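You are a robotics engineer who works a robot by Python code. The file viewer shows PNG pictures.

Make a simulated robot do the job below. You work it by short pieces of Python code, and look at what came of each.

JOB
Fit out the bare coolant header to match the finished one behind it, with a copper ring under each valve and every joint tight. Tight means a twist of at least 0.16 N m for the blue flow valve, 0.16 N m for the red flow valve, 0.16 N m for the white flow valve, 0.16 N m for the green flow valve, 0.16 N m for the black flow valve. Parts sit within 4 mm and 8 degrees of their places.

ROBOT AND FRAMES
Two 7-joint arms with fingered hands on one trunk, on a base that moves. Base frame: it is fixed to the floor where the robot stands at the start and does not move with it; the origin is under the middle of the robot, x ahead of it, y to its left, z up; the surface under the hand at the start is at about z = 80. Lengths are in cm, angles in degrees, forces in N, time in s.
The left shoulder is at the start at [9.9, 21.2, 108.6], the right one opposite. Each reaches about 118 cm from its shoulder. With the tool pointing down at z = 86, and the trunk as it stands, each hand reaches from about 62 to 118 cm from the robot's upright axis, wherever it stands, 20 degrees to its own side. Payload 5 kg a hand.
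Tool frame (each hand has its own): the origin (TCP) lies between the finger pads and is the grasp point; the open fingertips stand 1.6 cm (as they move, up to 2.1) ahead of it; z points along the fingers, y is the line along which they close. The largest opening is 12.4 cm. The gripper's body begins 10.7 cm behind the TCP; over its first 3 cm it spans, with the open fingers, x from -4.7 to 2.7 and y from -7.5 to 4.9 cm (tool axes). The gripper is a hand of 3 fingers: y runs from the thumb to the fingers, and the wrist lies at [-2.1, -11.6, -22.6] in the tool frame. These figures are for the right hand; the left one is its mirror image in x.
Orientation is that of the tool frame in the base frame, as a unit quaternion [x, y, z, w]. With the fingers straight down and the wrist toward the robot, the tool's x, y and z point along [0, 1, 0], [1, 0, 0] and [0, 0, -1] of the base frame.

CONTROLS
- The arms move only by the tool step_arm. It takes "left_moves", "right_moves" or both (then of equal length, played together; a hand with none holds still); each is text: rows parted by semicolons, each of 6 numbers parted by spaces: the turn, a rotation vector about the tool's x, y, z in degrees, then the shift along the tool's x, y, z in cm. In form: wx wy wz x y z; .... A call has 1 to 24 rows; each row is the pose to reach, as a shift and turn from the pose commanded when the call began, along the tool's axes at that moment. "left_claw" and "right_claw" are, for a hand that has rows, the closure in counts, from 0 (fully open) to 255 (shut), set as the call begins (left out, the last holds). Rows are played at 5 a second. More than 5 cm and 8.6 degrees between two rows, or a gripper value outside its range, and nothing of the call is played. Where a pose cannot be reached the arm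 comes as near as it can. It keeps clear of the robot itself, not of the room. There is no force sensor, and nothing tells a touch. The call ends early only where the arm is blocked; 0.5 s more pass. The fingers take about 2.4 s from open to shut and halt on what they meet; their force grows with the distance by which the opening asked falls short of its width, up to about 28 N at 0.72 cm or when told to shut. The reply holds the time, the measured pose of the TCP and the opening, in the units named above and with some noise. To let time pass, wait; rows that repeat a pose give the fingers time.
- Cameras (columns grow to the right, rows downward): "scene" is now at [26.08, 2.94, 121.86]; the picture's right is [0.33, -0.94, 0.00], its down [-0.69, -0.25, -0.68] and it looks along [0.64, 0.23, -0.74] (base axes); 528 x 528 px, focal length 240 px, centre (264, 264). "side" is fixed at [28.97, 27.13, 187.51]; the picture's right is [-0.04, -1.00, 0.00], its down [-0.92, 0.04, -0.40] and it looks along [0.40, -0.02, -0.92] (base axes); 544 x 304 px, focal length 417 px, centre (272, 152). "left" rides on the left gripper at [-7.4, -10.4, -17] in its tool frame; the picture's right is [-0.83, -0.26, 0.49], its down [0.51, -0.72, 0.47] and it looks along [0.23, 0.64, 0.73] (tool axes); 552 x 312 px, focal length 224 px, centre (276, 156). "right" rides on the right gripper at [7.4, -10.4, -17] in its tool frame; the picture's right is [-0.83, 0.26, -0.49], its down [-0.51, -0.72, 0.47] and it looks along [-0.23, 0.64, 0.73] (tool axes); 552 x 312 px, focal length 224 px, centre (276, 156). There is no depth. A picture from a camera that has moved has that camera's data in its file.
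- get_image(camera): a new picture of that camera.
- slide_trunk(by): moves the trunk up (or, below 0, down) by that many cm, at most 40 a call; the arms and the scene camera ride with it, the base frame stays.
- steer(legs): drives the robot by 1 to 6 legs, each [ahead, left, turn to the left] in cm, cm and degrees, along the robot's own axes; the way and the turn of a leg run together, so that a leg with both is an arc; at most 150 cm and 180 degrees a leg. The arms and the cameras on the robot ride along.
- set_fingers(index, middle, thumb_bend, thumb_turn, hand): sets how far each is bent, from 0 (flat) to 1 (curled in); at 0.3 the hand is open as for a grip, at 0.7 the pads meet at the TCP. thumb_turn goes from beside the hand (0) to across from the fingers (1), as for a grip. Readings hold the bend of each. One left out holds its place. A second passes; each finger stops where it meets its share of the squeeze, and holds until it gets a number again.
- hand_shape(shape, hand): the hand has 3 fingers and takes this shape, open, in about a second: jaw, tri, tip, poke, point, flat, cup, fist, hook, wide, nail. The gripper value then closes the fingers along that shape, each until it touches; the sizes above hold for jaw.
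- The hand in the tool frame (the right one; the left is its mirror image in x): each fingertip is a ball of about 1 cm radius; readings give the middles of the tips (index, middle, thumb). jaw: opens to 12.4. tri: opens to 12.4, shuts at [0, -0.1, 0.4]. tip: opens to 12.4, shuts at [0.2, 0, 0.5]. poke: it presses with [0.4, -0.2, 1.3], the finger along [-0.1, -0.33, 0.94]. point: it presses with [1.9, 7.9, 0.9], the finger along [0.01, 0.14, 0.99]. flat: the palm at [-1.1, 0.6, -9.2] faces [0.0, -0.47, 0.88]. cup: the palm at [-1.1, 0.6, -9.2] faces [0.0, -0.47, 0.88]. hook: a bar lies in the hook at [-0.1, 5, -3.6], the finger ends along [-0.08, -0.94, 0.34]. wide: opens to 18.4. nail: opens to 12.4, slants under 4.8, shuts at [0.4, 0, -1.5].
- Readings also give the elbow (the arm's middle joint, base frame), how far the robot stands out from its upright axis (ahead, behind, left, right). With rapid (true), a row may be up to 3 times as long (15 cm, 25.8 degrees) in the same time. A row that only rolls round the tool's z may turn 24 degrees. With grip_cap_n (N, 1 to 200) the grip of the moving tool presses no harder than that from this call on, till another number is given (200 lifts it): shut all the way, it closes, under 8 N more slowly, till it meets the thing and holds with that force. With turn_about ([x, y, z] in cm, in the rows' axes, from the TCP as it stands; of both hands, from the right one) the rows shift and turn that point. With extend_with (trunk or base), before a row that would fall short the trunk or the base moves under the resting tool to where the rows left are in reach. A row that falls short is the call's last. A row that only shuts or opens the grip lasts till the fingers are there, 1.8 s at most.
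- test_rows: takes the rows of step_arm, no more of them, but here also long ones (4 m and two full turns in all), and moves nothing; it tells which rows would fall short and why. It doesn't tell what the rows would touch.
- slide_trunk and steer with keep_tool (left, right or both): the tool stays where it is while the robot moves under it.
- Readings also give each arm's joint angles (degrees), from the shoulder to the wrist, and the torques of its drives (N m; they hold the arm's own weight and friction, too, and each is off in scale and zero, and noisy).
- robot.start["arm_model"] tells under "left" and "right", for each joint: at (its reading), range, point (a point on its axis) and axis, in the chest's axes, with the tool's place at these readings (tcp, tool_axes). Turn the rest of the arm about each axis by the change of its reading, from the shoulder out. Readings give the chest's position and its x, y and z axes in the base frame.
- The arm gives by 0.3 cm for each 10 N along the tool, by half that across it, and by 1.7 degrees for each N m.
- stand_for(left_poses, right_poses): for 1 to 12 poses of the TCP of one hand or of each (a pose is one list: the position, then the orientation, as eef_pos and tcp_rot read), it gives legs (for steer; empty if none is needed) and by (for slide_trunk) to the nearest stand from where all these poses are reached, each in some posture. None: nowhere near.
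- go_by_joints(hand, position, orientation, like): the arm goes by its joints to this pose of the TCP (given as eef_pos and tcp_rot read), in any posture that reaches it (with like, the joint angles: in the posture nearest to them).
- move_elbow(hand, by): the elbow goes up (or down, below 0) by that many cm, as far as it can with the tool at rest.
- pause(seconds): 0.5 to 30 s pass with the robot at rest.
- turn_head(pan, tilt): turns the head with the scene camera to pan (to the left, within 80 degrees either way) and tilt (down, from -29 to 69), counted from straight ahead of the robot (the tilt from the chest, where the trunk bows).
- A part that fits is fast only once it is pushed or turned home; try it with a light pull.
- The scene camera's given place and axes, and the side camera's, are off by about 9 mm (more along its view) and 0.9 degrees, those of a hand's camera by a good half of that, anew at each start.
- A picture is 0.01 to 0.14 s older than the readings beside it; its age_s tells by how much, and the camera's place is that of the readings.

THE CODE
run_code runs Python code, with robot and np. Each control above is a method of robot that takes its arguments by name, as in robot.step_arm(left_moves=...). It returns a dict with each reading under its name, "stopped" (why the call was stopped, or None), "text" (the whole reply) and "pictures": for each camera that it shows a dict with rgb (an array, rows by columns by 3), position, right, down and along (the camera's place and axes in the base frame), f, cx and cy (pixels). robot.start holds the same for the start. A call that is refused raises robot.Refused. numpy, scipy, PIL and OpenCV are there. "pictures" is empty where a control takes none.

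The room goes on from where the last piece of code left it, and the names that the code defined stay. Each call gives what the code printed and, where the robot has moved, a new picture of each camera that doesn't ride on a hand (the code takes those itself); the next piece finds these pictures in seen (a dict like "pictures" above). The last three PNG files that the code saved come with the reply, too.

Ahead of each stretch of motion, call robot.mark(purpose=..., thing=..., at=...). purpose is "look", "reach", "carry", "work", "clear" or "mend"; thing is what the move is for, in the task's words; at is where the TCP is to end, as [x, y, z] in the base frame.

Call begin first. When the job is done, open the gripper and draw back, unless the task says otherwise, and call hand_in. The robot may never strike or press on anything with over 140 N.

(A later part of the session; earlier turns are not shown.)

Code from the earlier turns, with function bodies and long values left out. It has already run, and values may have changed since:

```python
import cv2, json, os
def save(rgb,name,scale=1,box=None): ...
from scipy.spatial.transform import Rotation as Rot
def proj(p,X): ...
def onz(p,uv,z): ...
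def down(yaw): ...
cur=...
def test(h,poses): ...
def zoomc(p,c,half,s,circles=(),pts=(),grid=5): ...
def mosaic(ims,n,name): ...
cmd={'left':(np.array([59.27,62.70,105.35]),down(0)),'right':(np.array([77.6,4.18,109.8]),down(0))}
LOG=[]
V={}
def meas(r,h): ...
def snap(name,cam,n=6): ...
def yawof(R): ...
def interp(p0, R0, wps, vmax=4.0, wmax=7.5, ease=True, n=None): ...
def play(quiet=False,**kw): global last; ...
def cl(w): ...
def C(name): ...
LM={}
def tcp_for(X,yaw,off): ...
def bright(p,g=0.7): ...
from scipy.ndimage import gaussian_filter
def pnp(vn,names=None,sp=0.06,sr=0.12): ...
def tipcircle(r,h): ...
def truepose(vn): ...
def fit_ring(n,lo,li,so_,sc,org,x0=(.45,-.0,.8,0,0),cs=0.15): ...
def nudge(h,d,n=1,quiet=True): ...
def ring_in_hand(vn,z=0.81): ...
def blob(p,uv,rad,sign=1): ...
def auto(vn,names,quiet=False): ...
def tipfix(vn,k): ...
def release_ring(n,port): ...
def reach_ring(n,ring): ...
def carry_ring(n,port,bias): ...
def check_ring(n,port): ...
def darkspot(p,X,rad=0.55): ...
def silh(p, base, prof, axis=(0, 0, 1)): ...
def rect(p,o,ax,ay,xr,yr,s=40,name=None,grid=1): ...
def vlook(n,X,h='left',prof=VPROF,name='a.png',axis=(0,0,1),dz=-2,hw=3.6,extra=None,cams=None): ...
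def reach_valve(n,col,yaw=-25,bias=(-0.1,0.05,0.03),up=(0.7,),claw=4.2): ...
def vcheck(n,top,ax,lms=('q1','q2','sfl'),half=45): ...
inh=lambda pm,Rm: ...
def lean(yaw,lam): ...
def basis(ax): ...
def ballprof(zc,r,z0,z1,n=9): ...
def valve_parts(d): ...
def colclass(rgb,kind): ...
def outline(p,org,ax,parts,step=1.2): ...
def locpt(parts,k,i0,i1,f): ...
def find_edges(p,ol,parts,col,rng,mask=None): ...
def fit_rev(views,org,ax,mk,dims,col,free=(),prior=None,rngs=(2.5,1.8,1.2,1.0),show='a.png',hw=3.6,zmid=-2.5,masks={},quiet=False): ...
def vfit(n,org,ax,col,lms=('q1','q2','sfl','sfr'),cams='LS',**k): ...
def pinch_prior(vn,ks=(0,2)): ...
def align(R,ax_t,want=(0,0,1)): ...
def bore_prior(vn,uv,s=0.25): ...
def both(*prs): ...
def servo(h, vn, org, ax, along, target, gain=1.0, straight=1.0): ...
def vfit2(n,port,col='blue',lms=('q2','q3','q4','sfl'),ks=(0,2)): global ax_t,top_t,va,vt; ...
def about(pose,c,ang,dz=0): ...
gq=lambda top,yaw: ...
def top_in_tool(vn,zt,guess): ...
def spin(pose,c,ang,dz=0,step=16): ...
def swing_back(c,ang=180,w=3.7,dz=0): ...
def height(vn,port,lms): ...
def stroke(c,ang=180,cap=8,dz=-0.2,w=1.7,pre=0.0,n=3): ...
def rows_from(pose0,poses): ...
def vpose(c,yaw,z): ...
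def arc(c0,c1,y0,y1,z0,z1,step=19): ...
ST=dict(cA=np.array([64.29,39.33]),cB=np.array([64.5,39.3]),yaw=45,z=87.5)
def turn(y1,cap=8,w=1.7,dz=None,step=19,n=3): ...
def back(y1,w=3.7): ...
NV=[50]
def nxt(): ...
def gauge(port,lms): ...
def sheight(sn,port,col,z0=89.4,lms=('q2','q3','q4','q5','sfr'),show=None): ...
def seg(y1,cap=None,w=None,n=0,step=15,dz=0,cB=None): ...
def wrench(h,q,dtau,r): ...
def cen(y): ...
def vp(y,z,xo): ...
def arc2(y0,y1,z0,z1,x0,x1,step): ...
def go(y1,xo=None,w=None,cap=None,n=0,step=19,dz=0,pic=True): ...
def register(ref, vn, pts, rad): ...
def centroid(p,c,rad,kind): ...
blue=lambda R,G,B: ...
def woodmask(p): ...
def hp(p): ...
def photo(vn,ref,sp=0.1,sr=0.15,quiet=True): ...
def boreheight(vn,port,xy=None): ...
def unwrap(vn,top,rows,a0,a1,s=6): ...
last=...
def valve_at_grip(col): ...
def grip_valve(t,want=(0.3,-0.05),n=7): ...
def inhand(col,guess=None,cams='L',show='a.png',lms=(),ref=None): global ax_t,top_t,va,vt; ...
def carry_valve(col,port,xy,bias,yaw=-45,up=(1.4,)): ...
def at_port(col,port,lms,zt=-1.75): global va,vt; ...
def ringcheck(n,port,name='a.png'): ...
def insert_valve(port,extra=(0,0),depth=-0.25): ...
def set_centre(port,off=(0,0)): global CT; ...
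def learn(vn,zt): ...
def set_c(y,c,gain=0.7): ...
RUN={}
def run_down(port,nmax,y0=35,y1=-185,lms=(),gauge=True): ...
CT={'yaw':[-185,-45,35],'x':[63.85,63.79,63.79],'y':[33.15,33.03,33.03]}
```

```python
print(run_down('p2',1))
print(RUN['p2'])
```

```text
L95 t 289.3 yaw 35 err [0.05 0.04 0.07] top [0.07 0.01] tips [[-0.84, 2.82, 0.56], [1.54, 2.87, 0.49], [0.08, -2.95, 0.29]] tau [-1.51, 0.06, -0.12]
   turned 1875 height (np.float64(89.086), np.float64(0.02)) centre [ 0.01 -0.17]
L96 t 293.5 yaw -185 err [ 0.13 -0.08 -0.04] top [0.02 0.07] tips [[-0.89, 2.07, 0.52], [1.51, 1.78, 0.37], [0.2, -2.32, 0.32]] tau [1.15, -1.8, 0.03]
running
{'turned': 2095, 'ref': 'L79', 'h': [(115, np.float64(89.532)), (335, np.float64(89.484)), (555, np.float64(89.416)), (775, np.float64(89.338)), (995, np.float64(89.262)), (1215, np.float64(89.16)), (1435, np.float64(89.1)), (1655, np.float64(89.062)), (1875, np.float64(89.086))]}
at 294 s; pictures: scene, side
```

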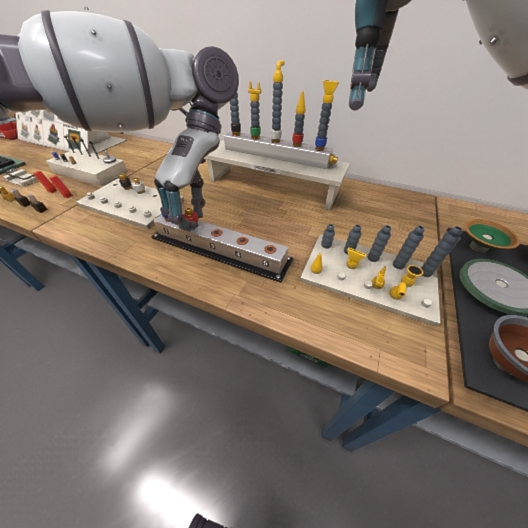

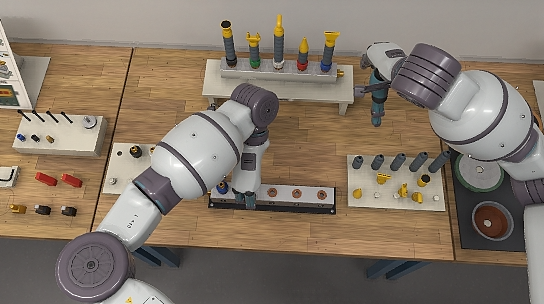

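```python
vs=[v for v in V if v[0]=='L' and v[1:].isdigit() and int(v[1:])>=79]
print([(v,round(yawof(V[v]['cmd']['left'][1]))) for v in vs])
ims=[]
for v in vs:
    if abs(yawof(V[v]['cmd']['left'][1])-35)<2:
        p=C(v);ims.append(cv2.resize(zoomc(bright(p),proj(p,np.r_[LM['p2'][:2],86.5]),28,8,grid=0),(400,400)));cv2.putText(ims[-1],v,(5,20),0,0.7,(0,255,255),2)
mosaic(ims,3,'a.png')
ims=[]
for v in vs:
    if abs(yawof(V[v]['cmd']['left'][1])-175)<2 or abs(yawof(V[v]['cmd']['left'][1])+185)<2:
        p=C(v);ims.append(cv2.resize(zoomc(bright(p),proj(p,np.r_[LM['p2'][:2],86.5]),28,8,grid=0),(400,400)));cv2.putText(ims[-1],v,(5,20),0,0.7,(0,255,255),2)
mosaic(ims,3,'b.png')
for r,c,a in LOG[-40:]:
    print(round(r['t'],1),round(yawof(c['left'][1])),a.get('left_claw'),a.get('grip_cap_n'),r['left_fingertips'],r['left_joint torques'][4:],np.round(meas(r,'left')[0]-c['left'][0],2))
```

```text
[('L79', 35), ('L80', 175), ('L81', 35), ('L82', 175), ('L83', 35), ('L84', 175), ('L85', 35), ('L86', 175), ('L87', 35), ('L88', 175), ('L89', 35), ('L90', 175), ('L91', 35), ('L92', 175), ('L93', 35), ('L94', 175), ('L95', 35), ('L96', 175)]
174.1 -35 None None [[-0.84, 1.96, 0.42], [1.63, 1.89, 0.46], [0.0, -2.28, 0.33]] [-0.52, 2.13, -0.33] [-0.01 -0.03 -0.08]
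175.2 -65 None None [[-0.7, 1.93, 0.51], [1.63, 1.89, 0.46], [0.0, -2.28, 0.33]] [1.03, 2.46, -0.38] [-0.09  0.18 -0.04]
177.0 -110 228 18 [[-0.93, 1.66, 0.41], [1.61, 1.88, 0.38], [-0.47, -2.01, 0.23]] [2.39, 3.42, -0.79] [-0.33  0.14 -0.06]
178.6 -160 228 18 [[-0.77, 1.44, 0.43], [1.62, 1.81, 0.37], [-1.3, -1.33, 0.22]] [3.83, 2.62, -0.7] [-0.3   0.33 -0.16]
180.2 -160 179 20 [[-0.85, 2.84, 0.52], [1.44, 2.77, 0.51], [0.08, -2.98, 0.38]] [1.3, -1.42, 0.08] [-0.1   0.08 -0.07]
183.1 30 None None [[-0.85, 2.84, 0.52], [1.44, 2.77, 0.51], [-0.05, -2.88, 0.42]] [-1.2, 0.23, -0.03] [0.01 0.22 0.01]
186.0 -50 220 9 [[-0.79, 2.15, 0.56], [1.58, 1.77, 0.38], [-0.03, -2.27, 0.34]] [0.27, 2.71, -0.3] [-0.04  0.08  0.06]
187.5 -120 220 9 [[-0.79, 2.15, 0.56], [1.59, 1.89, 0.42], [0.02, -2.24, 0.41]] [2.0, 0.47, -0.29] [-0.16  0.11 -0.02]
188.8 -170 None None [[-0.76, 2.03, 0.5], [1.43, 1.92, 0.43], [0.02, -2.24, 0.41]] [1.47, -0.76, -0.22] [-0.04  0.15 -0.  ]
193.8 90 179 20 [[-0.96, 2.82, 0.45], [1.46, 2.85, 0.53], [0.05, -2.98, 0.35]] [-0.79, -1.27, 0.09] [-0.08 -0.04 -0.1 ]
195.1 90 226 16 [[-0.87, 1.96, 0.51], [1.5, 1.72, 0.41], [0.04, -2.22, 0.25]] [-1.21, -2.11, -0.04] [-0.06 -0.06 -0.09]
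196.6 53 None None [[-0.79, 1.9, 0.55], [1.64, 1.72, 0.42], [-0.67, -2.1, 0.31]] [-1.07, -1.9, -0.25] [ 0.15 -0.1  -0.  ]
198.1 53 179 20 [[-0.93, 2.86, 0.53], [1.59, 2.86, 0.51], [0.02, -3.03, 0.41]] [-1.27, -0.47, 0.16] [-0.01 -0.07 -0.02]
199.4 90 None None [[-0.93, 2.86, 0.53], [1.59, 2.86, 0.51], [0.01, -2.89, 0.41]] [-0.83, -1.32, -0.1] [ 0.03  0.03 -0.09]
201.2 45 171 None [[-0.93, 2.86, 0.53], [1.59, 2.96, 0.52], [0.03, -3.07, 0.43]] [-1.37, 0.25, 0.12] [-0.21  0.05 -0.11]
208.2 -25 None None [[-0.93, 2.86, 0.53], [1.59, 2.96, 0.52], [0.03, -3.07, 0.43]] [1.35, 1.52, 0.08] [-0.04  0.2  -0.05]
209.7 -25 230 6 [[-0.9, 2.02, 0.49], [1.51, 2.1, 0.58], [0.02, -2.31, 0.38]] [1.15, 1.33, -0.08] [0.1  0.24 0.06]
211.0 -25 None None [[-0.73, 1.96, 0.53], [1.54, 2.04, 0.42], [0.01, -2.13, 0.31]] [1.49, 1.6, 0.08] [ 0.05  0.1  -0.14]
214.8 -45 None None [[-0.87, 1.85, 0.52], [1.54, 2.04, 0.42], [-0.08, -2.22, 0.35]] [0.79, 2.04, 0.08] [0.03 0.05 0.16]
216.1 -45 None None [[-0.94, 1.75, 0.49], [1.5, 2.02, 0.47], [-0.13, -2.27, 0.35]] [1.0, 1.78, 0.01] [-0.02 -0.05  0.17]
218.7 -160 None None [[-0.9, 1.84, 0.48], [1.55, 2.03, 0.52], [-0.01, -2.32, 0.3]] [2.49, -0.09, -0.15] [0.06 0.07 0.04]
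220.1 -160 179 20 [[-0.88, 2.78, 0.5], [1.58, 2.87, 0.44], [-0.03, -3.0, 0.35]] [1.58, -0.71, -0.03] [ 0.01 -0.01  0.02]
222.8 35 None 20 [[-0.88, 2.78, 0.5], [1.58, 2.87, 0.44], [-0.03, -3.0, 0.35]] [-1.56, 0.16, -0.11] [ 0.    0.05 -0.  ]
226.8 175 220 9 [[-0.95, 1.94, 0.56], [1.54, 1.87, 0.52], [0.16, -2.29, 0.34]] [2.05, -1.9, -0.01] [0.05 0.03 0.1 ]
230.1 35 179 20 [[-0.8, 2.79, 0.55], [1.57, 2.77, 0.39], [-0.08, -2.94, 0.43]] [-1.61, 0.14, -0.11] [ 0.16 -0.09 -0.1 ]
233.8 175 220 9 [[-0.96, 2.05, 0.55], [1.64, 1.86, 0.37], [-0.12, -2.12, 0.28]] [1.9, -1.69, 0.07] [ 0.07  0.15 -0.04]
238.1 35 179 20 [[-0.75, 2.77, 0.46], [1.5, 2.83, 0.5], [0.02, -2.91, 0.27]] [-1.4, 0.1, -0.09] [-0.03 -0.03 -0.1 ]
242.5 175 220 9 [[-0.91, 1.89, 0.48], [1.49, 1.85, 0.49], [-0.21, -2.33, 0.39]] [3.17, -1.13, -0.27] [-0.03  0.   -0.05]
246.9 35 179 20 [[-0.79, 2.78, 0.54], [1.67, 2.77, 0.55], [-0.02, -3.01, 0.24]] [-1.52, 0.18, 0.06] [ 0.   -0.04 -0.01]
251.3 175 220 9 [[-0.89, 2.16, 0.51], [1.65, 1.8, 0.41], [-0.16, -2.22, 0.27]] [1.74, -0.71, -0.23] [ 0.    0.05 -0.  ]
255.5 35 179 20 [[-0.94, 2.86, 0.51], [1.65, 2.8, 0.42], [0.03, -2.89, 0.48]] [-1.22, 0.15, 0.02] [0.07 0.04 0.12]
259.9 175 220 9 [[-0.95, 2.1, 0.51], [1.52, 1.97, 0.37], [-0.08, -2.06, 0.34]] [1.6, -0.04, -0.1] [ 0.23  0.18 -0.2 ]
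264.1 35 179 20 [[-0.94, 2.74, 0.43], [1.48, 2.82, 0.53], [-0.02, -2.9, 0.48]] [-1.44, 0.17, 0.11] [ 0.01  0.08 -0.2 ]
268.5 175 220 9 [[-0.93, 2.19, 0.46], [1.69, 1.89, 0.4], [-0.01, -2.23, 0.33]] [1.95, -1.03, -0.23] [ 0.05  0.11 -0.15]
273.1 35 179 20 [[-0.84, 2.84, 0.48], [1.59, 2.86, 0.47], [0.01, -2.94, 0.28]] [-1.49, -0.08, -0.12] [0.06 0.02 0.05]
277.8 175 220 9 [[-0.91, 2.24, 0.62], [1.67, 1.78, 0.44], [0.19, -2.06, 0.3]] [-0.34, -1.39, -0.06] [ 0.22 -0.22  0.14]
281.4 35 179 20 [[-0.91, 2.9, 0.52], [1.56, 2.8, 0.5], [0.09, -2.92, 0.29]] [-1.87, 0.34, 0.06] [-0.06 -0.05 -0.07]
285.8 175 220 9 [[-0.91, 1.98, 0.39], [1.51, 1.98, 0.35], [0.03, -2.13, 0.43]] [3.02, -1.39, -0.15] [0.04 0.04 0.01]
289.3 35 179 20 [[-0.84, 2.82, 0.56], [1.54, 2.87, 0.49], [0.08, -2.95, 0.29]] [-1.51, 0.06, -0.12] [0.05 0.04 0.07]
293.5 175 220 9 [[-0.89, 2.07, 0.52], [1.51, 1.78, 0.37], [0.2, -2.32, 0.32]] [1.15, -1.8, 0.03] [ 0.13 -0.08 -0.04]
at 294 s; pictures: a.png, b.png
```

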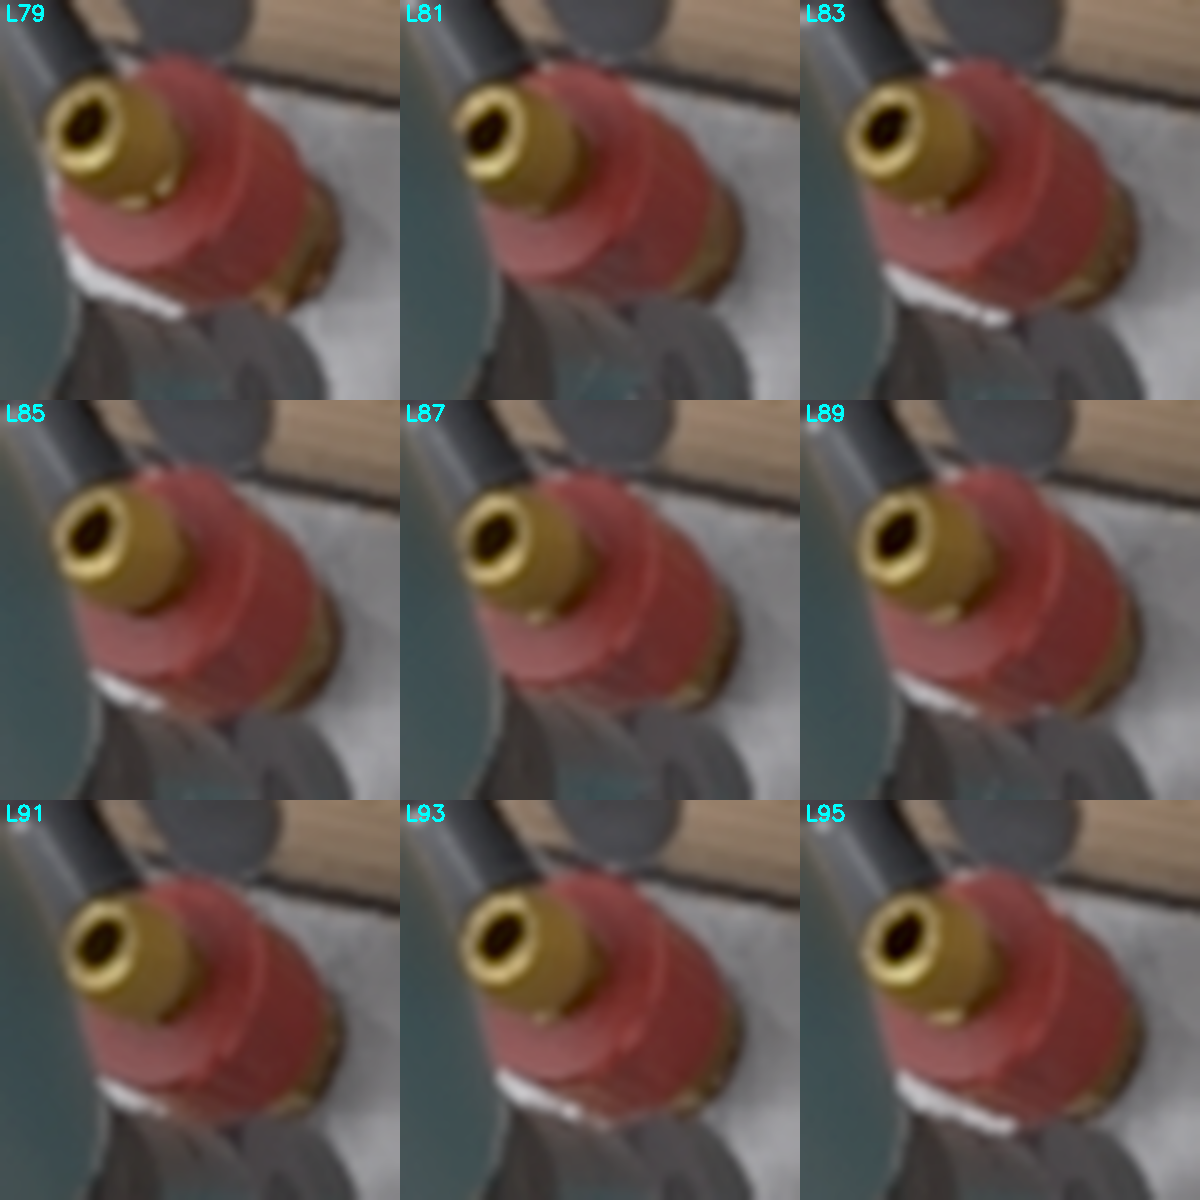

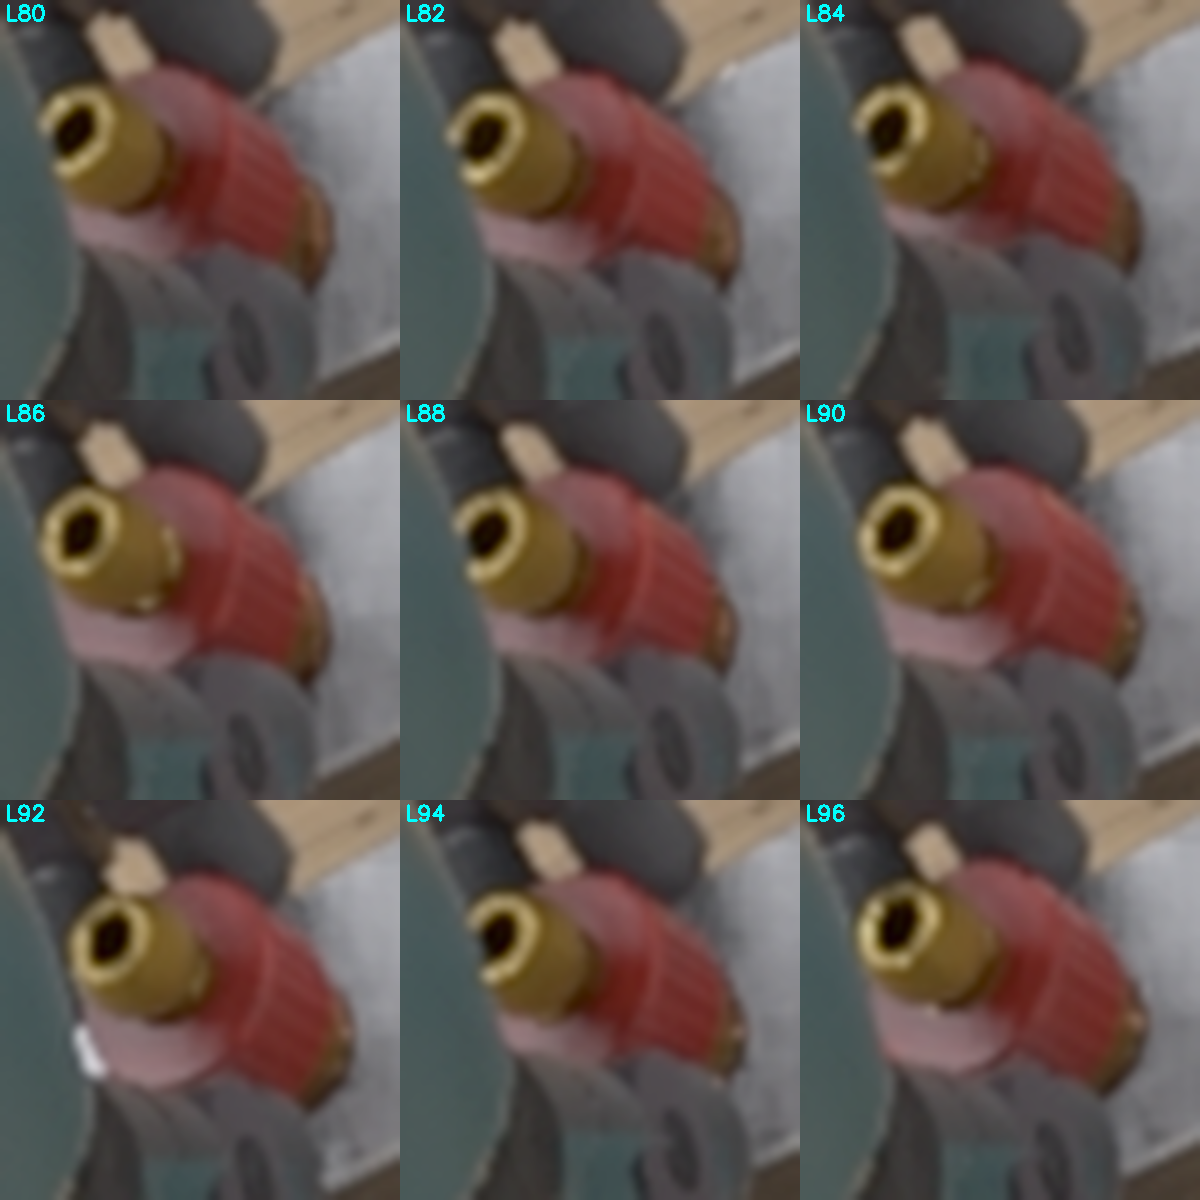

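```python
def vtop(vn,z):
    p=C(vn);u=darkspot(p,np.r_[LM['p2'][:2],z],0.6);return onz(p,u,z)
hs={79:89.55,81:89.48,83:89.41,85:89.33,87:89.25,89:89.17,91:89.1,93:89.08,95:89.08}
ims=[]
for n in range(80,97,2):
    vn='L%d'%n;z=hs.get(n+1,89.08);t=vtop(vn,z);p=C(vn);a=np.degrees(np.arctan2(*(p['position']-t)[1::-1]))
    t2=t.copy();t2[2]-=0.12
    im=unwrap(vn,t2,[(-1.5,1.44,-3.27,1.44,50),(-3.27,1.2,-4.4,1.2,40)],-40,110,6)
    g=im.sum(2);g=g-gaussian_filter(g,(0,40));g=np.clip(128+g*4,0,255).astype(np.uint8)
    ims.append(np.hstack([np.clip(im*1.5,0,255).astype(np.uint8)[:,::2],np.dstack([g]*3)]));print(vn,t,a)
mosaic(ims,1,'a.png')
```

```text
L80 [63.62 32.97 89.48] 32.70753454023244
L82 [63.8  33.06 89.41] 32.14228695337101
L84 [63.69 33.1  89.33] 32.42914590418177
L86 [63.59 32.91 89.25] 31.90787593053573
L88 [63.66 33.02 89.17] 32.18244680634298
L90 [63.64 33.09 89.1 ] 32.01763840753558
L92 [63.83 33.2  89.08] 30.882668183740304
L94 [63.72 33.11 89.08] 32.85384035774563
L96 [63.58 33.22 89.08] 31.653737206120663
at 294 s; pictures: a.png
```

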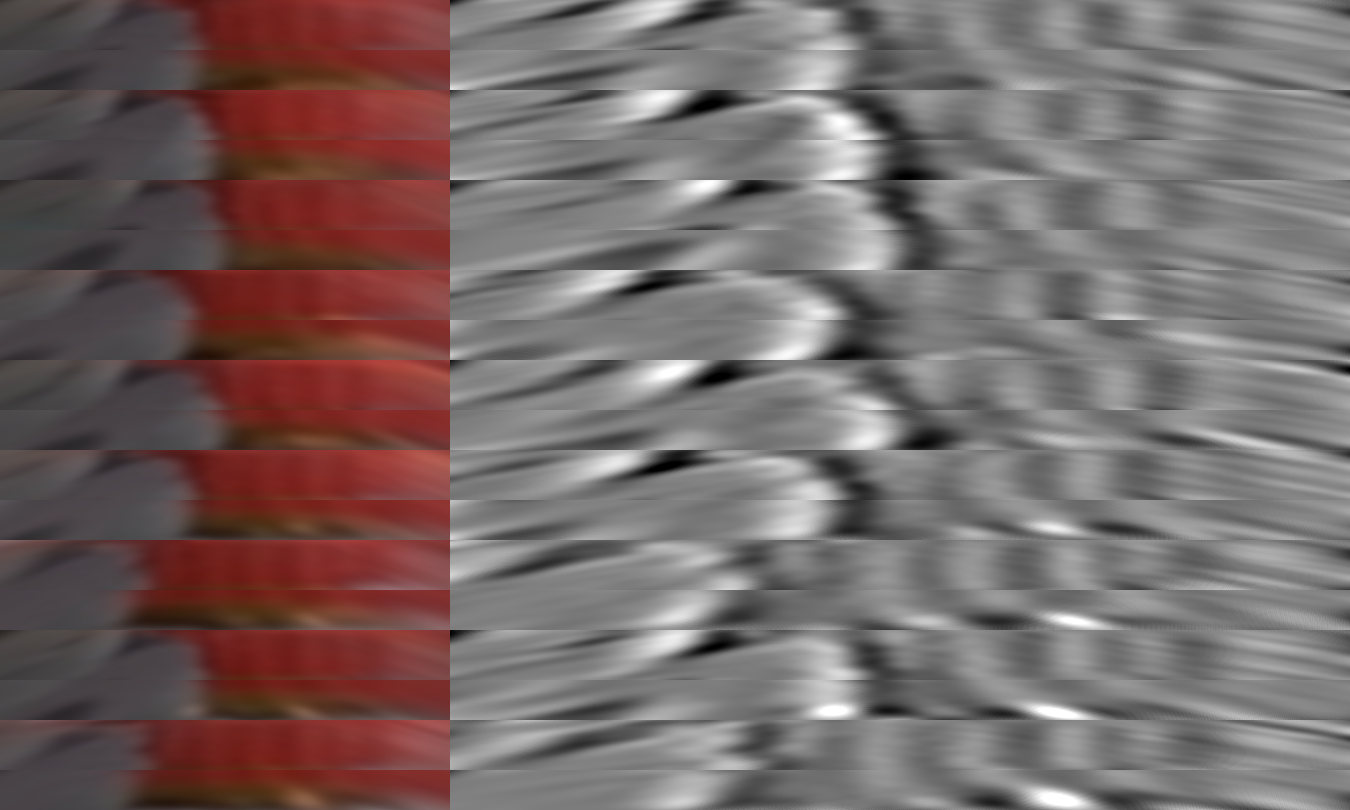

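```python
r=robot.get_image(camera='side');print([k for k in r]);
def sample(n=30,h='left'):
    rs=[robot.get_image(camera='side') for i in range(n)]
    o={}
    for k in [h+'_joint torques',h+'_joint angles',h+'_fingertips',h+'_eef_pos','t']:
        if k in rs[0]:
            a=np.array([x[k] for x in rs],float);o[k]=(a.mean(0),a.std(0))
    return o,rs
o1,rs=sample(30)
for k in o1: print(k,np.round(o1[k][0],3).tolist(),np.round(o1[k][1],3).tolist())
print(r['text'][:1500])
```

```text
['stopped', 'text', 'taken', 'pictures']
taken
at 294 s; pictures: none, as the robot has not moved
```

```python
def hop_rows(h,target,zc,up=(0.7,1.8),dn=(1.6,0.5),vmax=3.5,wmax=7.5,start=None):
    p0,R0=cmd[h] if start is None else start;p1,R1=np.array(target[0],float),target[1]
    rows=[(p0+[0,0,z],R0) for z in up];a=rows[-1][0] if up else p0;b=p1+[0,0,dn[0]]
    za=max(zc,a[2]+0.6);zb=max(zc,b[2]+0.6)
    D=np.linalg.norm((b-a)[:2]);k=min(0.5,3.0/max(D,1e-3))
    A1=np.r_[a[:2],za];B1=np.r_[b[:2],zb];A2=A1+(B1-A1)*k;B2=B1+(A1-B1)*k
    u=np.linspace(0,1,12)[:,None];bz=lambda p,q,r:(1-u)**2*p+2*u*(1-u)*q+u**2*r
    P=np.vstack([bz(a,A1,A2),bz(B2,B1,b)]);L=np.r_[0,np.cumsum(np.linalg.norm(np.diff(P,axis=0),axis=1)+1e-9)]
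    w=Rot.from_matrix(R0.T@R1).as_rotvec();n=int(np.ceil(max(L[-1]/vmax,np.degrees(np.linalg.norm(w))/wmax)+0.8))
    ww=np.ones(n);ww[0]=0.65;ww[-1]=0.55
    for f in np.cumsum(ww)/ww.sum():
        rows.append((np.array([np.interp(f*L[-1],L,P[:,i]) for i in range(3)]),R0@Rot.from_rotvec(w*f).as_matrix()))
    rows+=[(p1+[0,0,z],R1) for z in dn[1:]]+[(p1,R1)]
    return rows
g=tcp_for(LM['vwhite']-[0,0,2.36],-25,[0.33,-0.05,0.45]);print(g[0])
rows=hop_rows('left',(g[0]-np.array([-0.05,0.12,0]),g[1]),93.5,up=(0,0.8,2.6),dn=(4.0,2.2,0.9,0.25),vmax=3.5,wmax=15)
print(len(rows),[(np.round(p,1).tolist(),round(yawof(R))) for p,R in rows])
cur['left']=cmd['left'];print(test('left',rows))
for k in ['vwhite','vgreen','vblack','vred','vblue']: print(k,LM[k])
print(last['left_joint angles'])
for r,c,a in LOG:
    if 205<r['t']<212: print(round(r['t'],1),c['left'][0],r['left_joint angles'])
```

```text
[76.17 58.47 83.83]
19 [([63.8, 33.1, 87.0], 175), ([63.8, 33.1, 87.8], 175), ([63.8, 33.1, 89.6], 175), ([63.9, 33.4, 91.6], -176), ([64.9, 35.4, 93.5], -161), ([66.2, 38.2, 93.5], -147), ([67.6, 41.0, 93.5], -133), ([69.0, 43.8, 93.5], -119), ([70.4, 46.6, 93.5], -104), ([71.8, 49.4, 93.5], -90), ([73.2, 52.2, 93.5], -76), ([74.5, 55.0, 93.5], -61), ([75.8, 57.4, 92.5], -47), ([76.2, 58.3, 89.5], -33), ([76.2, 58.4, 87.8], -25), ([76.2, 58.4, 86.0], -25), ([76.2, 58.4, 84.7], -25), ([76.2, 58.4, 84.1], -25), ([76.2, 58.4, 83.8], -25)]
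every row is in reach
left fingertips at the last pose, as now bent (base frame): [[77.7, 56.7, 83.3], [78.5, 59.0, 83.4], [74.2, 59.5, 83.5]]
vwhite [76.26 58.79 85.74]
vgreen [75.35 48.36 85.75]
vblack [76.72 63.97 85.74]
vred [77.2  69.19 85.75]
vblue [75.85 53.59 85.74]
[142.4, 53.7, -106.9, 98.7, 122.2, -112.6, -138.1]
208.2 [77.17 68.82 83.86] [78.9, 63.8, -12.8, 71.0, 80.9, -81.2, -35.0]
209.7 [77.01 68.54 83.86] [78.3, 64.0, -12.5, 71.9, 81.1, -81.0, -34.4]
211.0 [77.01 68.54 86.26] [80.8, 64.1, -12.9, 71.9, 80.7, -83.0, -33.6]
at 294 s; pictures: scene, side
```

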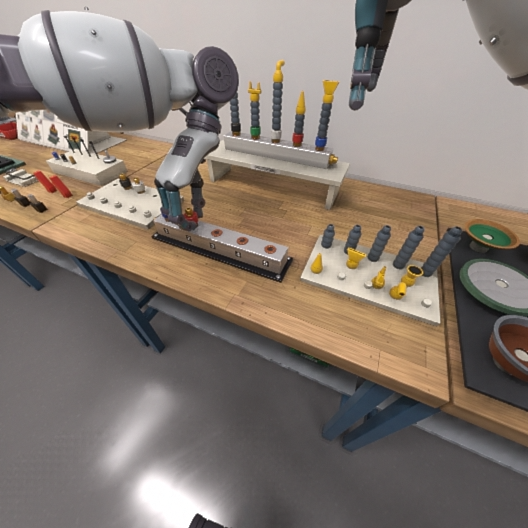

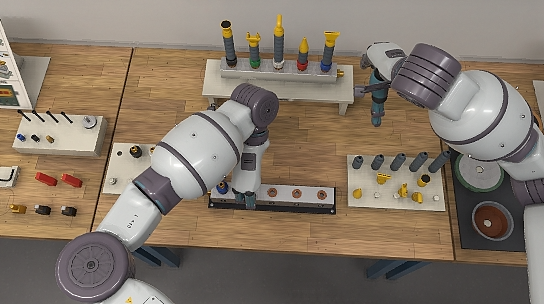

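```python
def play_long(h,rows,claw=None,cap=None,quiet=False):
    k=int(np.ceil(len(rows)/24));m=int(np.ceil(len(rows)/k))
    for i in range(k):
        r=play(quiet=quiet or i<k-1,**{h:rows[i*m:(i+1)*m],h+'_claw':claw,'grip_cap_n':cap})
        if r['stopped'] or 'short' in r['text']: break
    return r
def to_valve(col,bias=(0.05,0.2,0),up=(0,0.8,2.6),zc=93.5):
    g=tcp_for(LM['v'+col]-[0,0,2.36],-25,[0.33,-0.05,0.45]);robot.mark(purpose='reach',thing=col+' flow valve',at=list(g[0]))
    for wmax in (15,8.4):
        rows=hop_rows('left',(g[0]-np.array(bias),g[1]),zc,up=up,dn=(4.0,2.2,0.9,0.25),vmax=3.5,wmax=wmax)
        try:
            print(wmax,len(rows));return play_long('left',rows,claw=cl(4.1),cap=20)
        except robot.Refused as e: print('refused',e)
r=to_valve('white')
t=valve_at_grip('white')
```

```text
15 19
refused row 4 steps farther than a row can; nothing moved
8.4 27
t 301.0 left pos [76.09 58.29 83.74] yaw -25.2 err [-0.03  0.02 -0.09] [ 0.13  0.22 -0.16] w 3.99 bend [0.56, 0.57, 0.57, 1.0] stop None
    tips [[-0.93, 3.0, 0.51], [1.59, 3.01, 0.49], [-0.02, -3.15, 0.36]] q [145.5, 79.0, -112.4, 87.6, 107.0, -51.1, -22.6] tau [41.46, -11.36, 11.32, -1.51, 1.05, 1.7, -0.13]
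L97 top in tool [ 0.37 -0.05 -1.99]
at 301 s; pictures: scene, side, a.png
```

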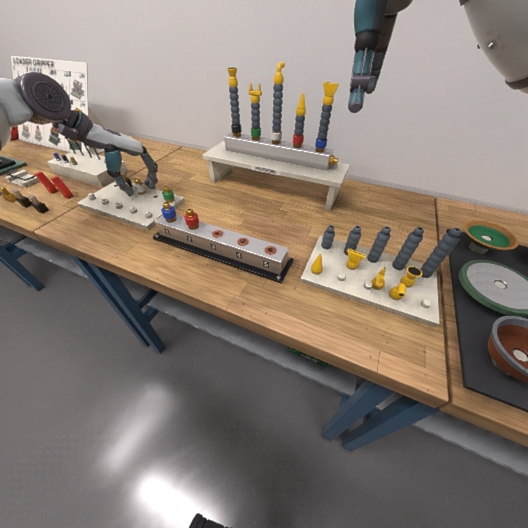

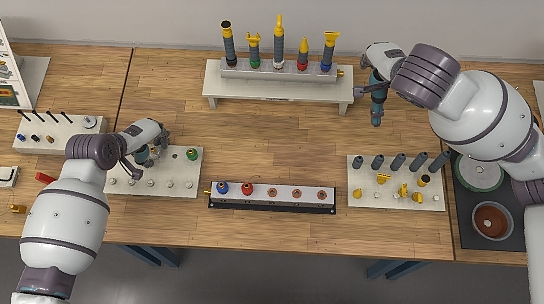

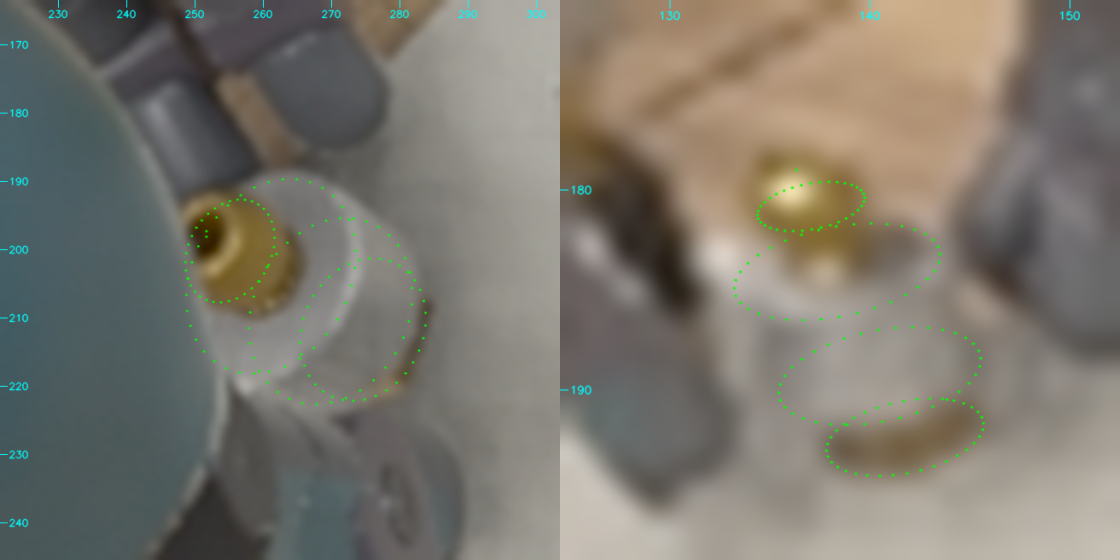

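```python
print([v for v in V if V[v]['cam']=='right'])
snap('R1','right',10);save(V['R1']['rgb'],'b.png',2)
ok=grip_valve(t);print(ok)
if ok:
    robot.mark(purpose='carry',thing='white flow valve',at=list(np.r_[LM['p3'][:2],87.8]))
    p0,R=cmd['left'];r=play(left=[(p0+[0,0,z],R) for z in (0.4,1.2,2.4)]);print(tipcircle(r,'left'))
    n=nxt();vn='L%d'%n;snap(vn,'left');print(top_in_tool(vn,-1.9,[0.33,-0.05]));save(V[vn]['rgb'],'a.png',2)
```

```text
['R0']
grip [[-0.94, 1.96, 0.49], [1.61, 2.07, 0.5], [0.02, -2.25, 0.29]] (array([0.42, 0.06]), np.float64(2.3399171453913676))
True
t 304.2 left pos [76.04 58.27 86.26] yaw -25.3 err [-0.1  -0.06  0.03] [ 0.29  0.18 -0.32] w 2.09 bend [0.64, 0.64, 0.62, 1.0] stop None
    tips [[-0.76, 1.8, 0.54], [1.47, 1.93, 0.5], [-0.01, -2.28, 0.48]] q [146.5, 79.1, -110.5, 87.6, 106.4, -53.9, -21.8] tau [40.94, -13.84, 12.04, -1.77, 1.05, 1.97, -0.2]
(array([ 0.47, -0.08]), np.float64(2.248425968899123))
[ 0.33 -0.02 -1.9 ]
at 304 s; pictures: scene, side, b.png, a.png
```

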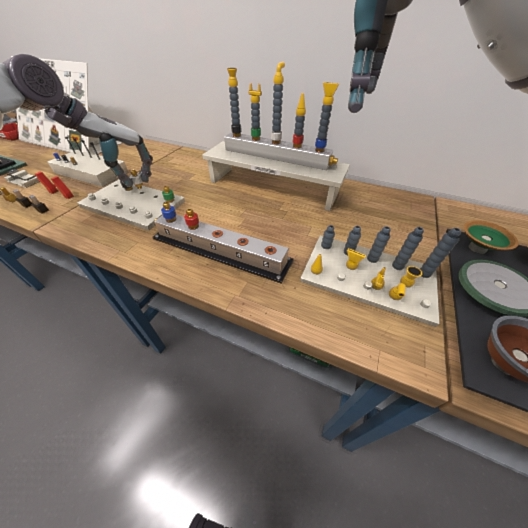

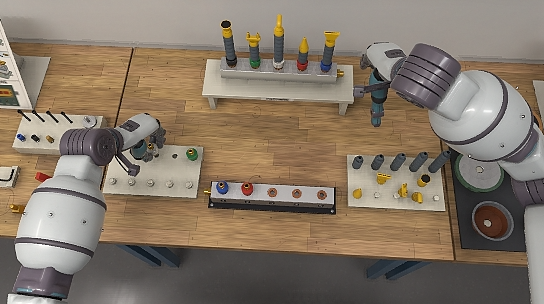

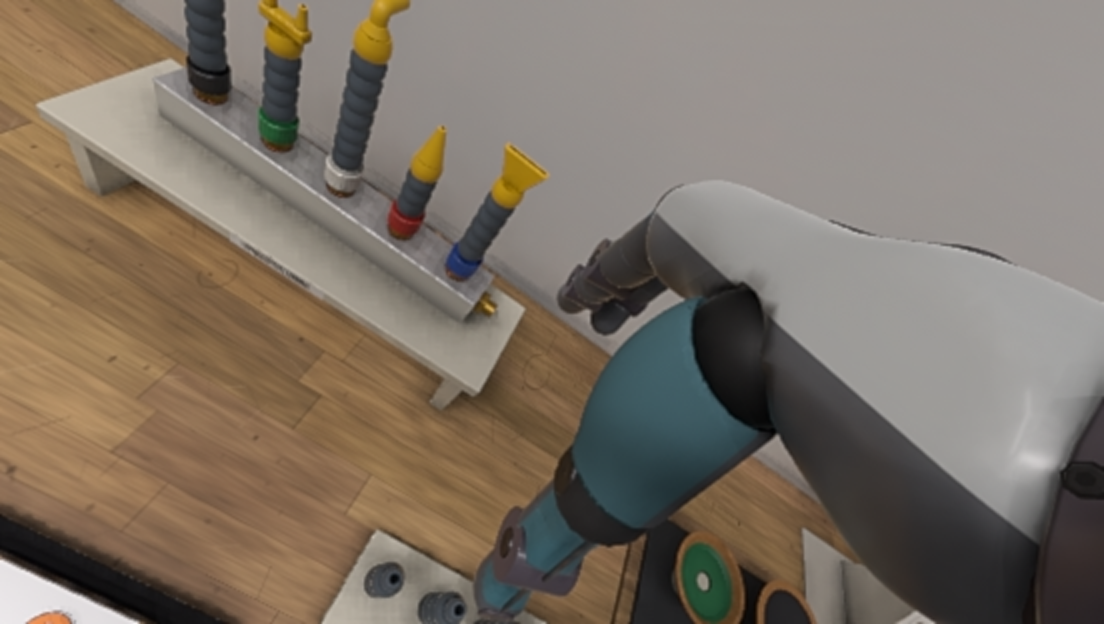

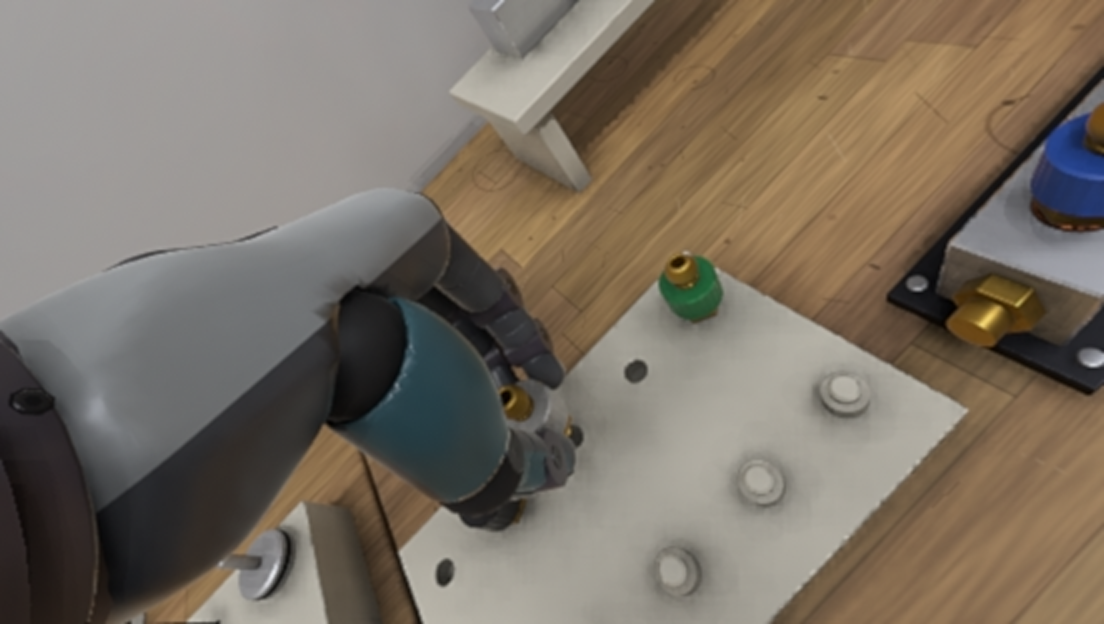

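```python
def carry2(col,port,xy,bias,yaw=-45,up=(1.4,),right=None):
    g_=tcp_for(LM[port],yaw,np.r_[xy,0]);tg=np.r_[g_[0][:2],88.85]
    robot.mark(purpose='carry',thing=col+' flow valve',at=list(np.r_[g_[0][:2],87.8]))
    rows=hop_rows('left',(tg-np.array(bias),g_[1]),94.0,up=up,dn=(3.4,1.7,0.45),vmax=3.6)
    cur['left']=cmd['left'];print(len(rows),test('left',rows)[:60])
    rr=None
    if right is not None:
        rr=interp(*cmd['right'],[right],n=len(rows));cur['right']=cmd['right'];tx=test('right',rr);print(tx[:200]);assert tx.startswith('every')
    r=play(left=rows,right=rr);print(tipcircle(r,'left'))
carry2('white','p3',[0.37,0.04],[-0.05,0.08,0],right=(np.array([61,-23,103.]),down(0)))
snap('R2','right',12);save(V['R2']['rgb'],'b.png',2)
vn=at_port('white','p3',['q4','q5'])
```

```text
16 every row is in reach
left fingertips at the last pose, as n
every row is in reach
right fingertips at the last pose, as now bent (base frame): [[68.1, -22.0, 102.6], [68.2, -24.5, 102.5], [53.8, -22.9, 102.8]]
t 307.9 left pos [62.85 26.16 88.78] yaw -45.1 err [-0.12 -0.23 -0.07] [-0.26  0.02 -0.08] w 2.14 bend [0.64, 0.64, 0.62, 1.0] stop None
    tips [[-0.76, 1.8, 0.54], [1.52, 1.99, 0.41], [-0.04, -2.32, 0.33]] q [140.1, 76.5, -99.2, 125.6, 92.0, -54.2, 4.7] tau [38.17, -6.19, 9.97, -3.44, 0.5, 1.96, 0.21]
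t 307.9 right pos [ 60.9  -22.93 102.99] yaw 0.0 err [-0.1   0.07 -0.01] [0. 0. 0.] w 12.36 bend [0.3, 0.3, 0.3, 0.97] stop None
    tips [[0.91, 7.12, 0.39], [-1.67, 7.23, 0.55], [-0.01, -7.15, 0.2]] q [123.8, 63.8, -58.2, 133.0, 74.4, -97.4, 63.4] tau [24.89, 2.14, 14.61, -0.9, -0.66, 0.38, 0.05]
(array([ 0.55, -0.09]), np.float64(2.3011030526882457))
L99 bore in tool [ 0.33  0.01 -1.88] circle [ 0.55 -0.09] ['q4', 'q5', 'sfr'] ['q4', 'q5', 'sfr', 'sfl']
fit org [63.01 26.41 90.59] axis [-0.027, -0.007, 1.0] tilt 1.6 n [56, 42] sd [0.04 0.02 0.04] [0.79 0.57] rms 0.76 {}
   top in tool [ 0.22 -0.06 -1.83] tip-port [-0.06 -0.26  0.87] ring-port [-0.06 -0.08  0.27] upright guess [-0.05 -0.19  0.79] true-cmd [-0.08 -0.19 -0.09]
at 308 s; pictures: scene, side, b.png, a.png
```

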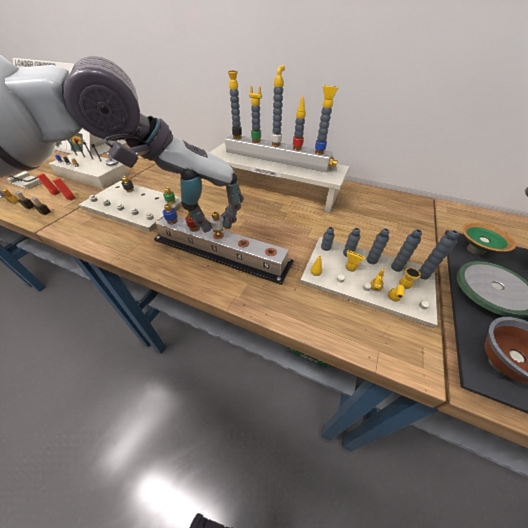

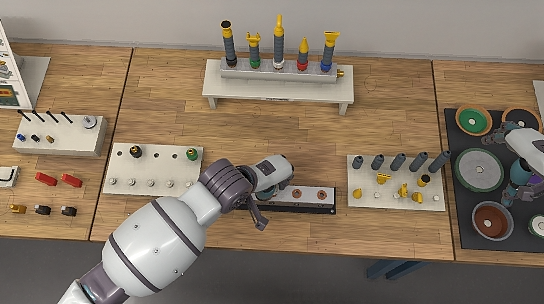

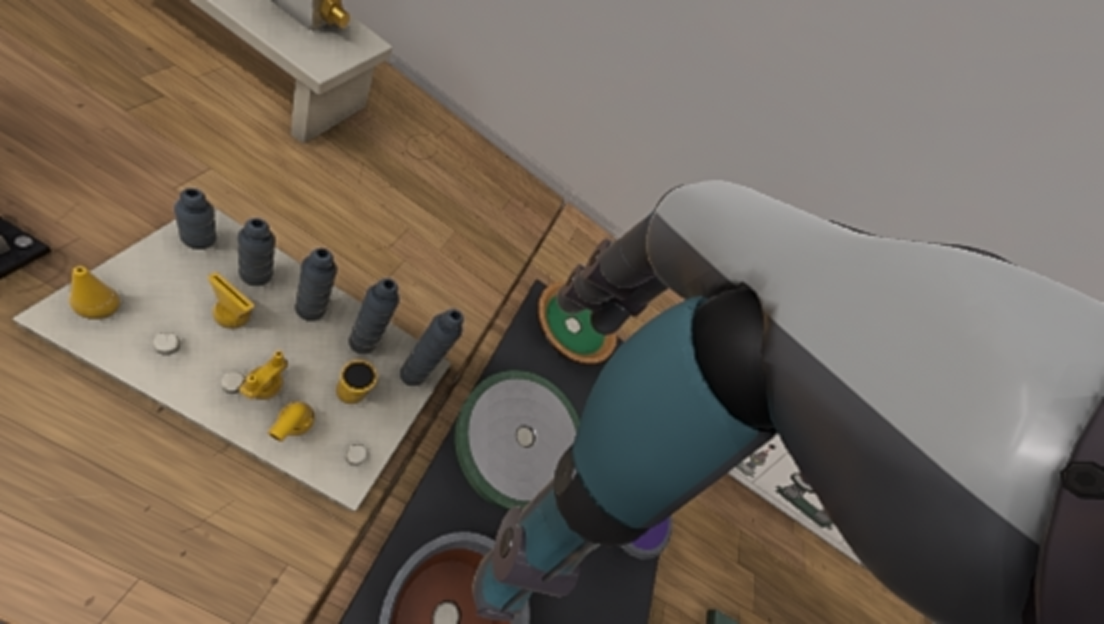

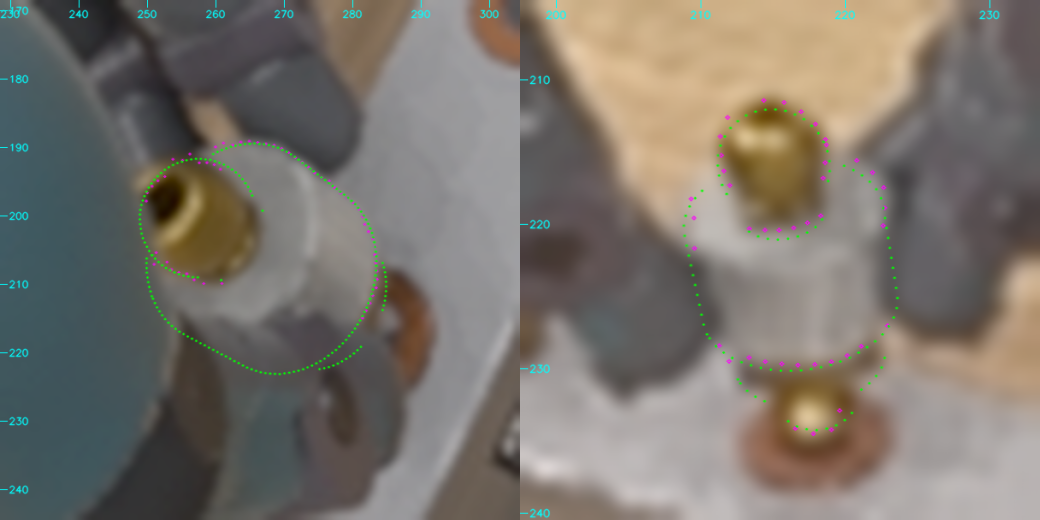

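```python
r=insert_valve('p3',extra=(0,-0.02))
vn=at_port('white','p3',['q4','q5'],zt=-1.7)
```

```text
t 309.3 left pos [62.95 26.47 87.92] yaw -45.0 err [-0.04 -0.12  0.19] [-0.36 -0.03  0.03] w 2.15 bend [0.64, 0.64, 0.62, 1.0] stop None
    tips [[-0.76, 1.8, 0.54], [1.52, 1.99, 0.41], [-0.04, -2.32, 0.33]] q [139.1, 76.9, -99.3, 125.5, 91.5, -53.3, 4.1] tau [33.02, -6.9, 8.67, -0.83, 0.04, 0.93, -0.13]
L100 bore in tool [ 0.38  0.16 -1.83] circle [ 0.55 -0.09] ['q4', 'q5', 'sfr'] ['q4', 'q5', 'sfr', 'sfl']
fit org [63.13 26.77 89.9 ] axis [-0.02, -0.006, 1.0] tilt 1.2 n [56, 37] sd [0.04 0.02 0.04] [0.75 0.54] rms 0.76 {}
   top in tool [ 0.29  0.02 -1.82] tip-port [0.03 0.1  0.18] ring-port [-0.06 -0.08  0.27] upright guess [0.06 0.17 0.06] true-cmd [-0.08 -0.02  0.35]
at 309 s; pictures: scene, side, a.png
```

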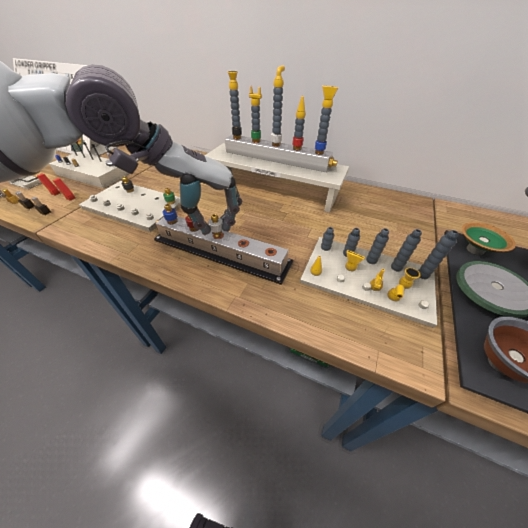

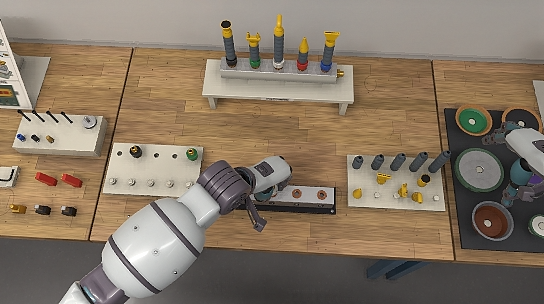

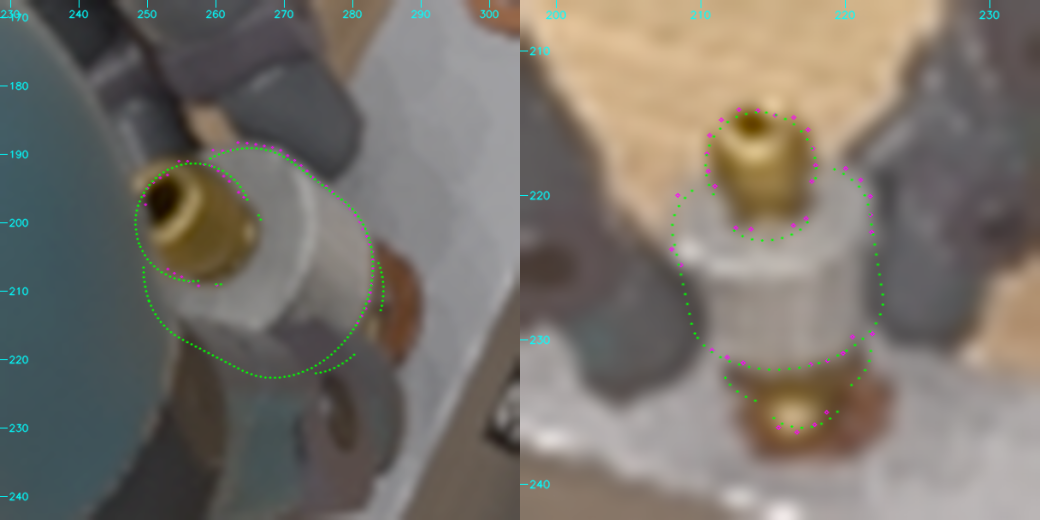

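```python
p0,R=cmd['left'];d=np.array([-0.05,-0.11,0])
r=play(left=[(p0+[0,0,0.5],R),(p0+d+[0,0,0.55],R),(p0+d+[0,0,0.25],R),(p0+d,R)])
vn=at_port('white','p3',['q4','q5'],zt=-1.8)
```

```text
t 310.6 left pos [62.97 26.38 87.64] yaw -45.1 err [ 0.03 -0.1  -0.09] [-0.19  0.17 -0.08] w 2.23 bend [0.64, 0.63, 0.62, 1.0] stop None
    tips [[-0.87, 1.9, 0.47], [1.54, 1.99, 0.45], [-0.04, -2.32, 0.33]] q [138.6, 76.8, -99.2, 125.5, 91.2, -53.3, 4.3] tau [39.3, -4.71, 11.13, -2.02, -0.25, 2.24, -0.11]
L101 bore in tool [ 0.35  0.01 -1.93] circle [ 0.41 -0.04] ['q4', 'q5', 'sfr'] ['q4', 'q5', 'sfr', 'sfl']
fit org [63.2  26.69 89.47] axis [-0.014, 0.018, 1.0] tilt 1.3 n [56, 40] sd [0.04 0.02 0.04] [0.78 0.56] rms 0.71 {}
   top in tool [ 0.3  -0.05 -1.81] tip-port [ 0.06 -0.11 -0.25] ring-port [-0.06 -0.08  0.27] upright guess [ 0.06 -0.01 -0.26] true-cmd [ 0.08 -0.05 -0.07]
at 311 s; pictures: scene, side, a.png
```

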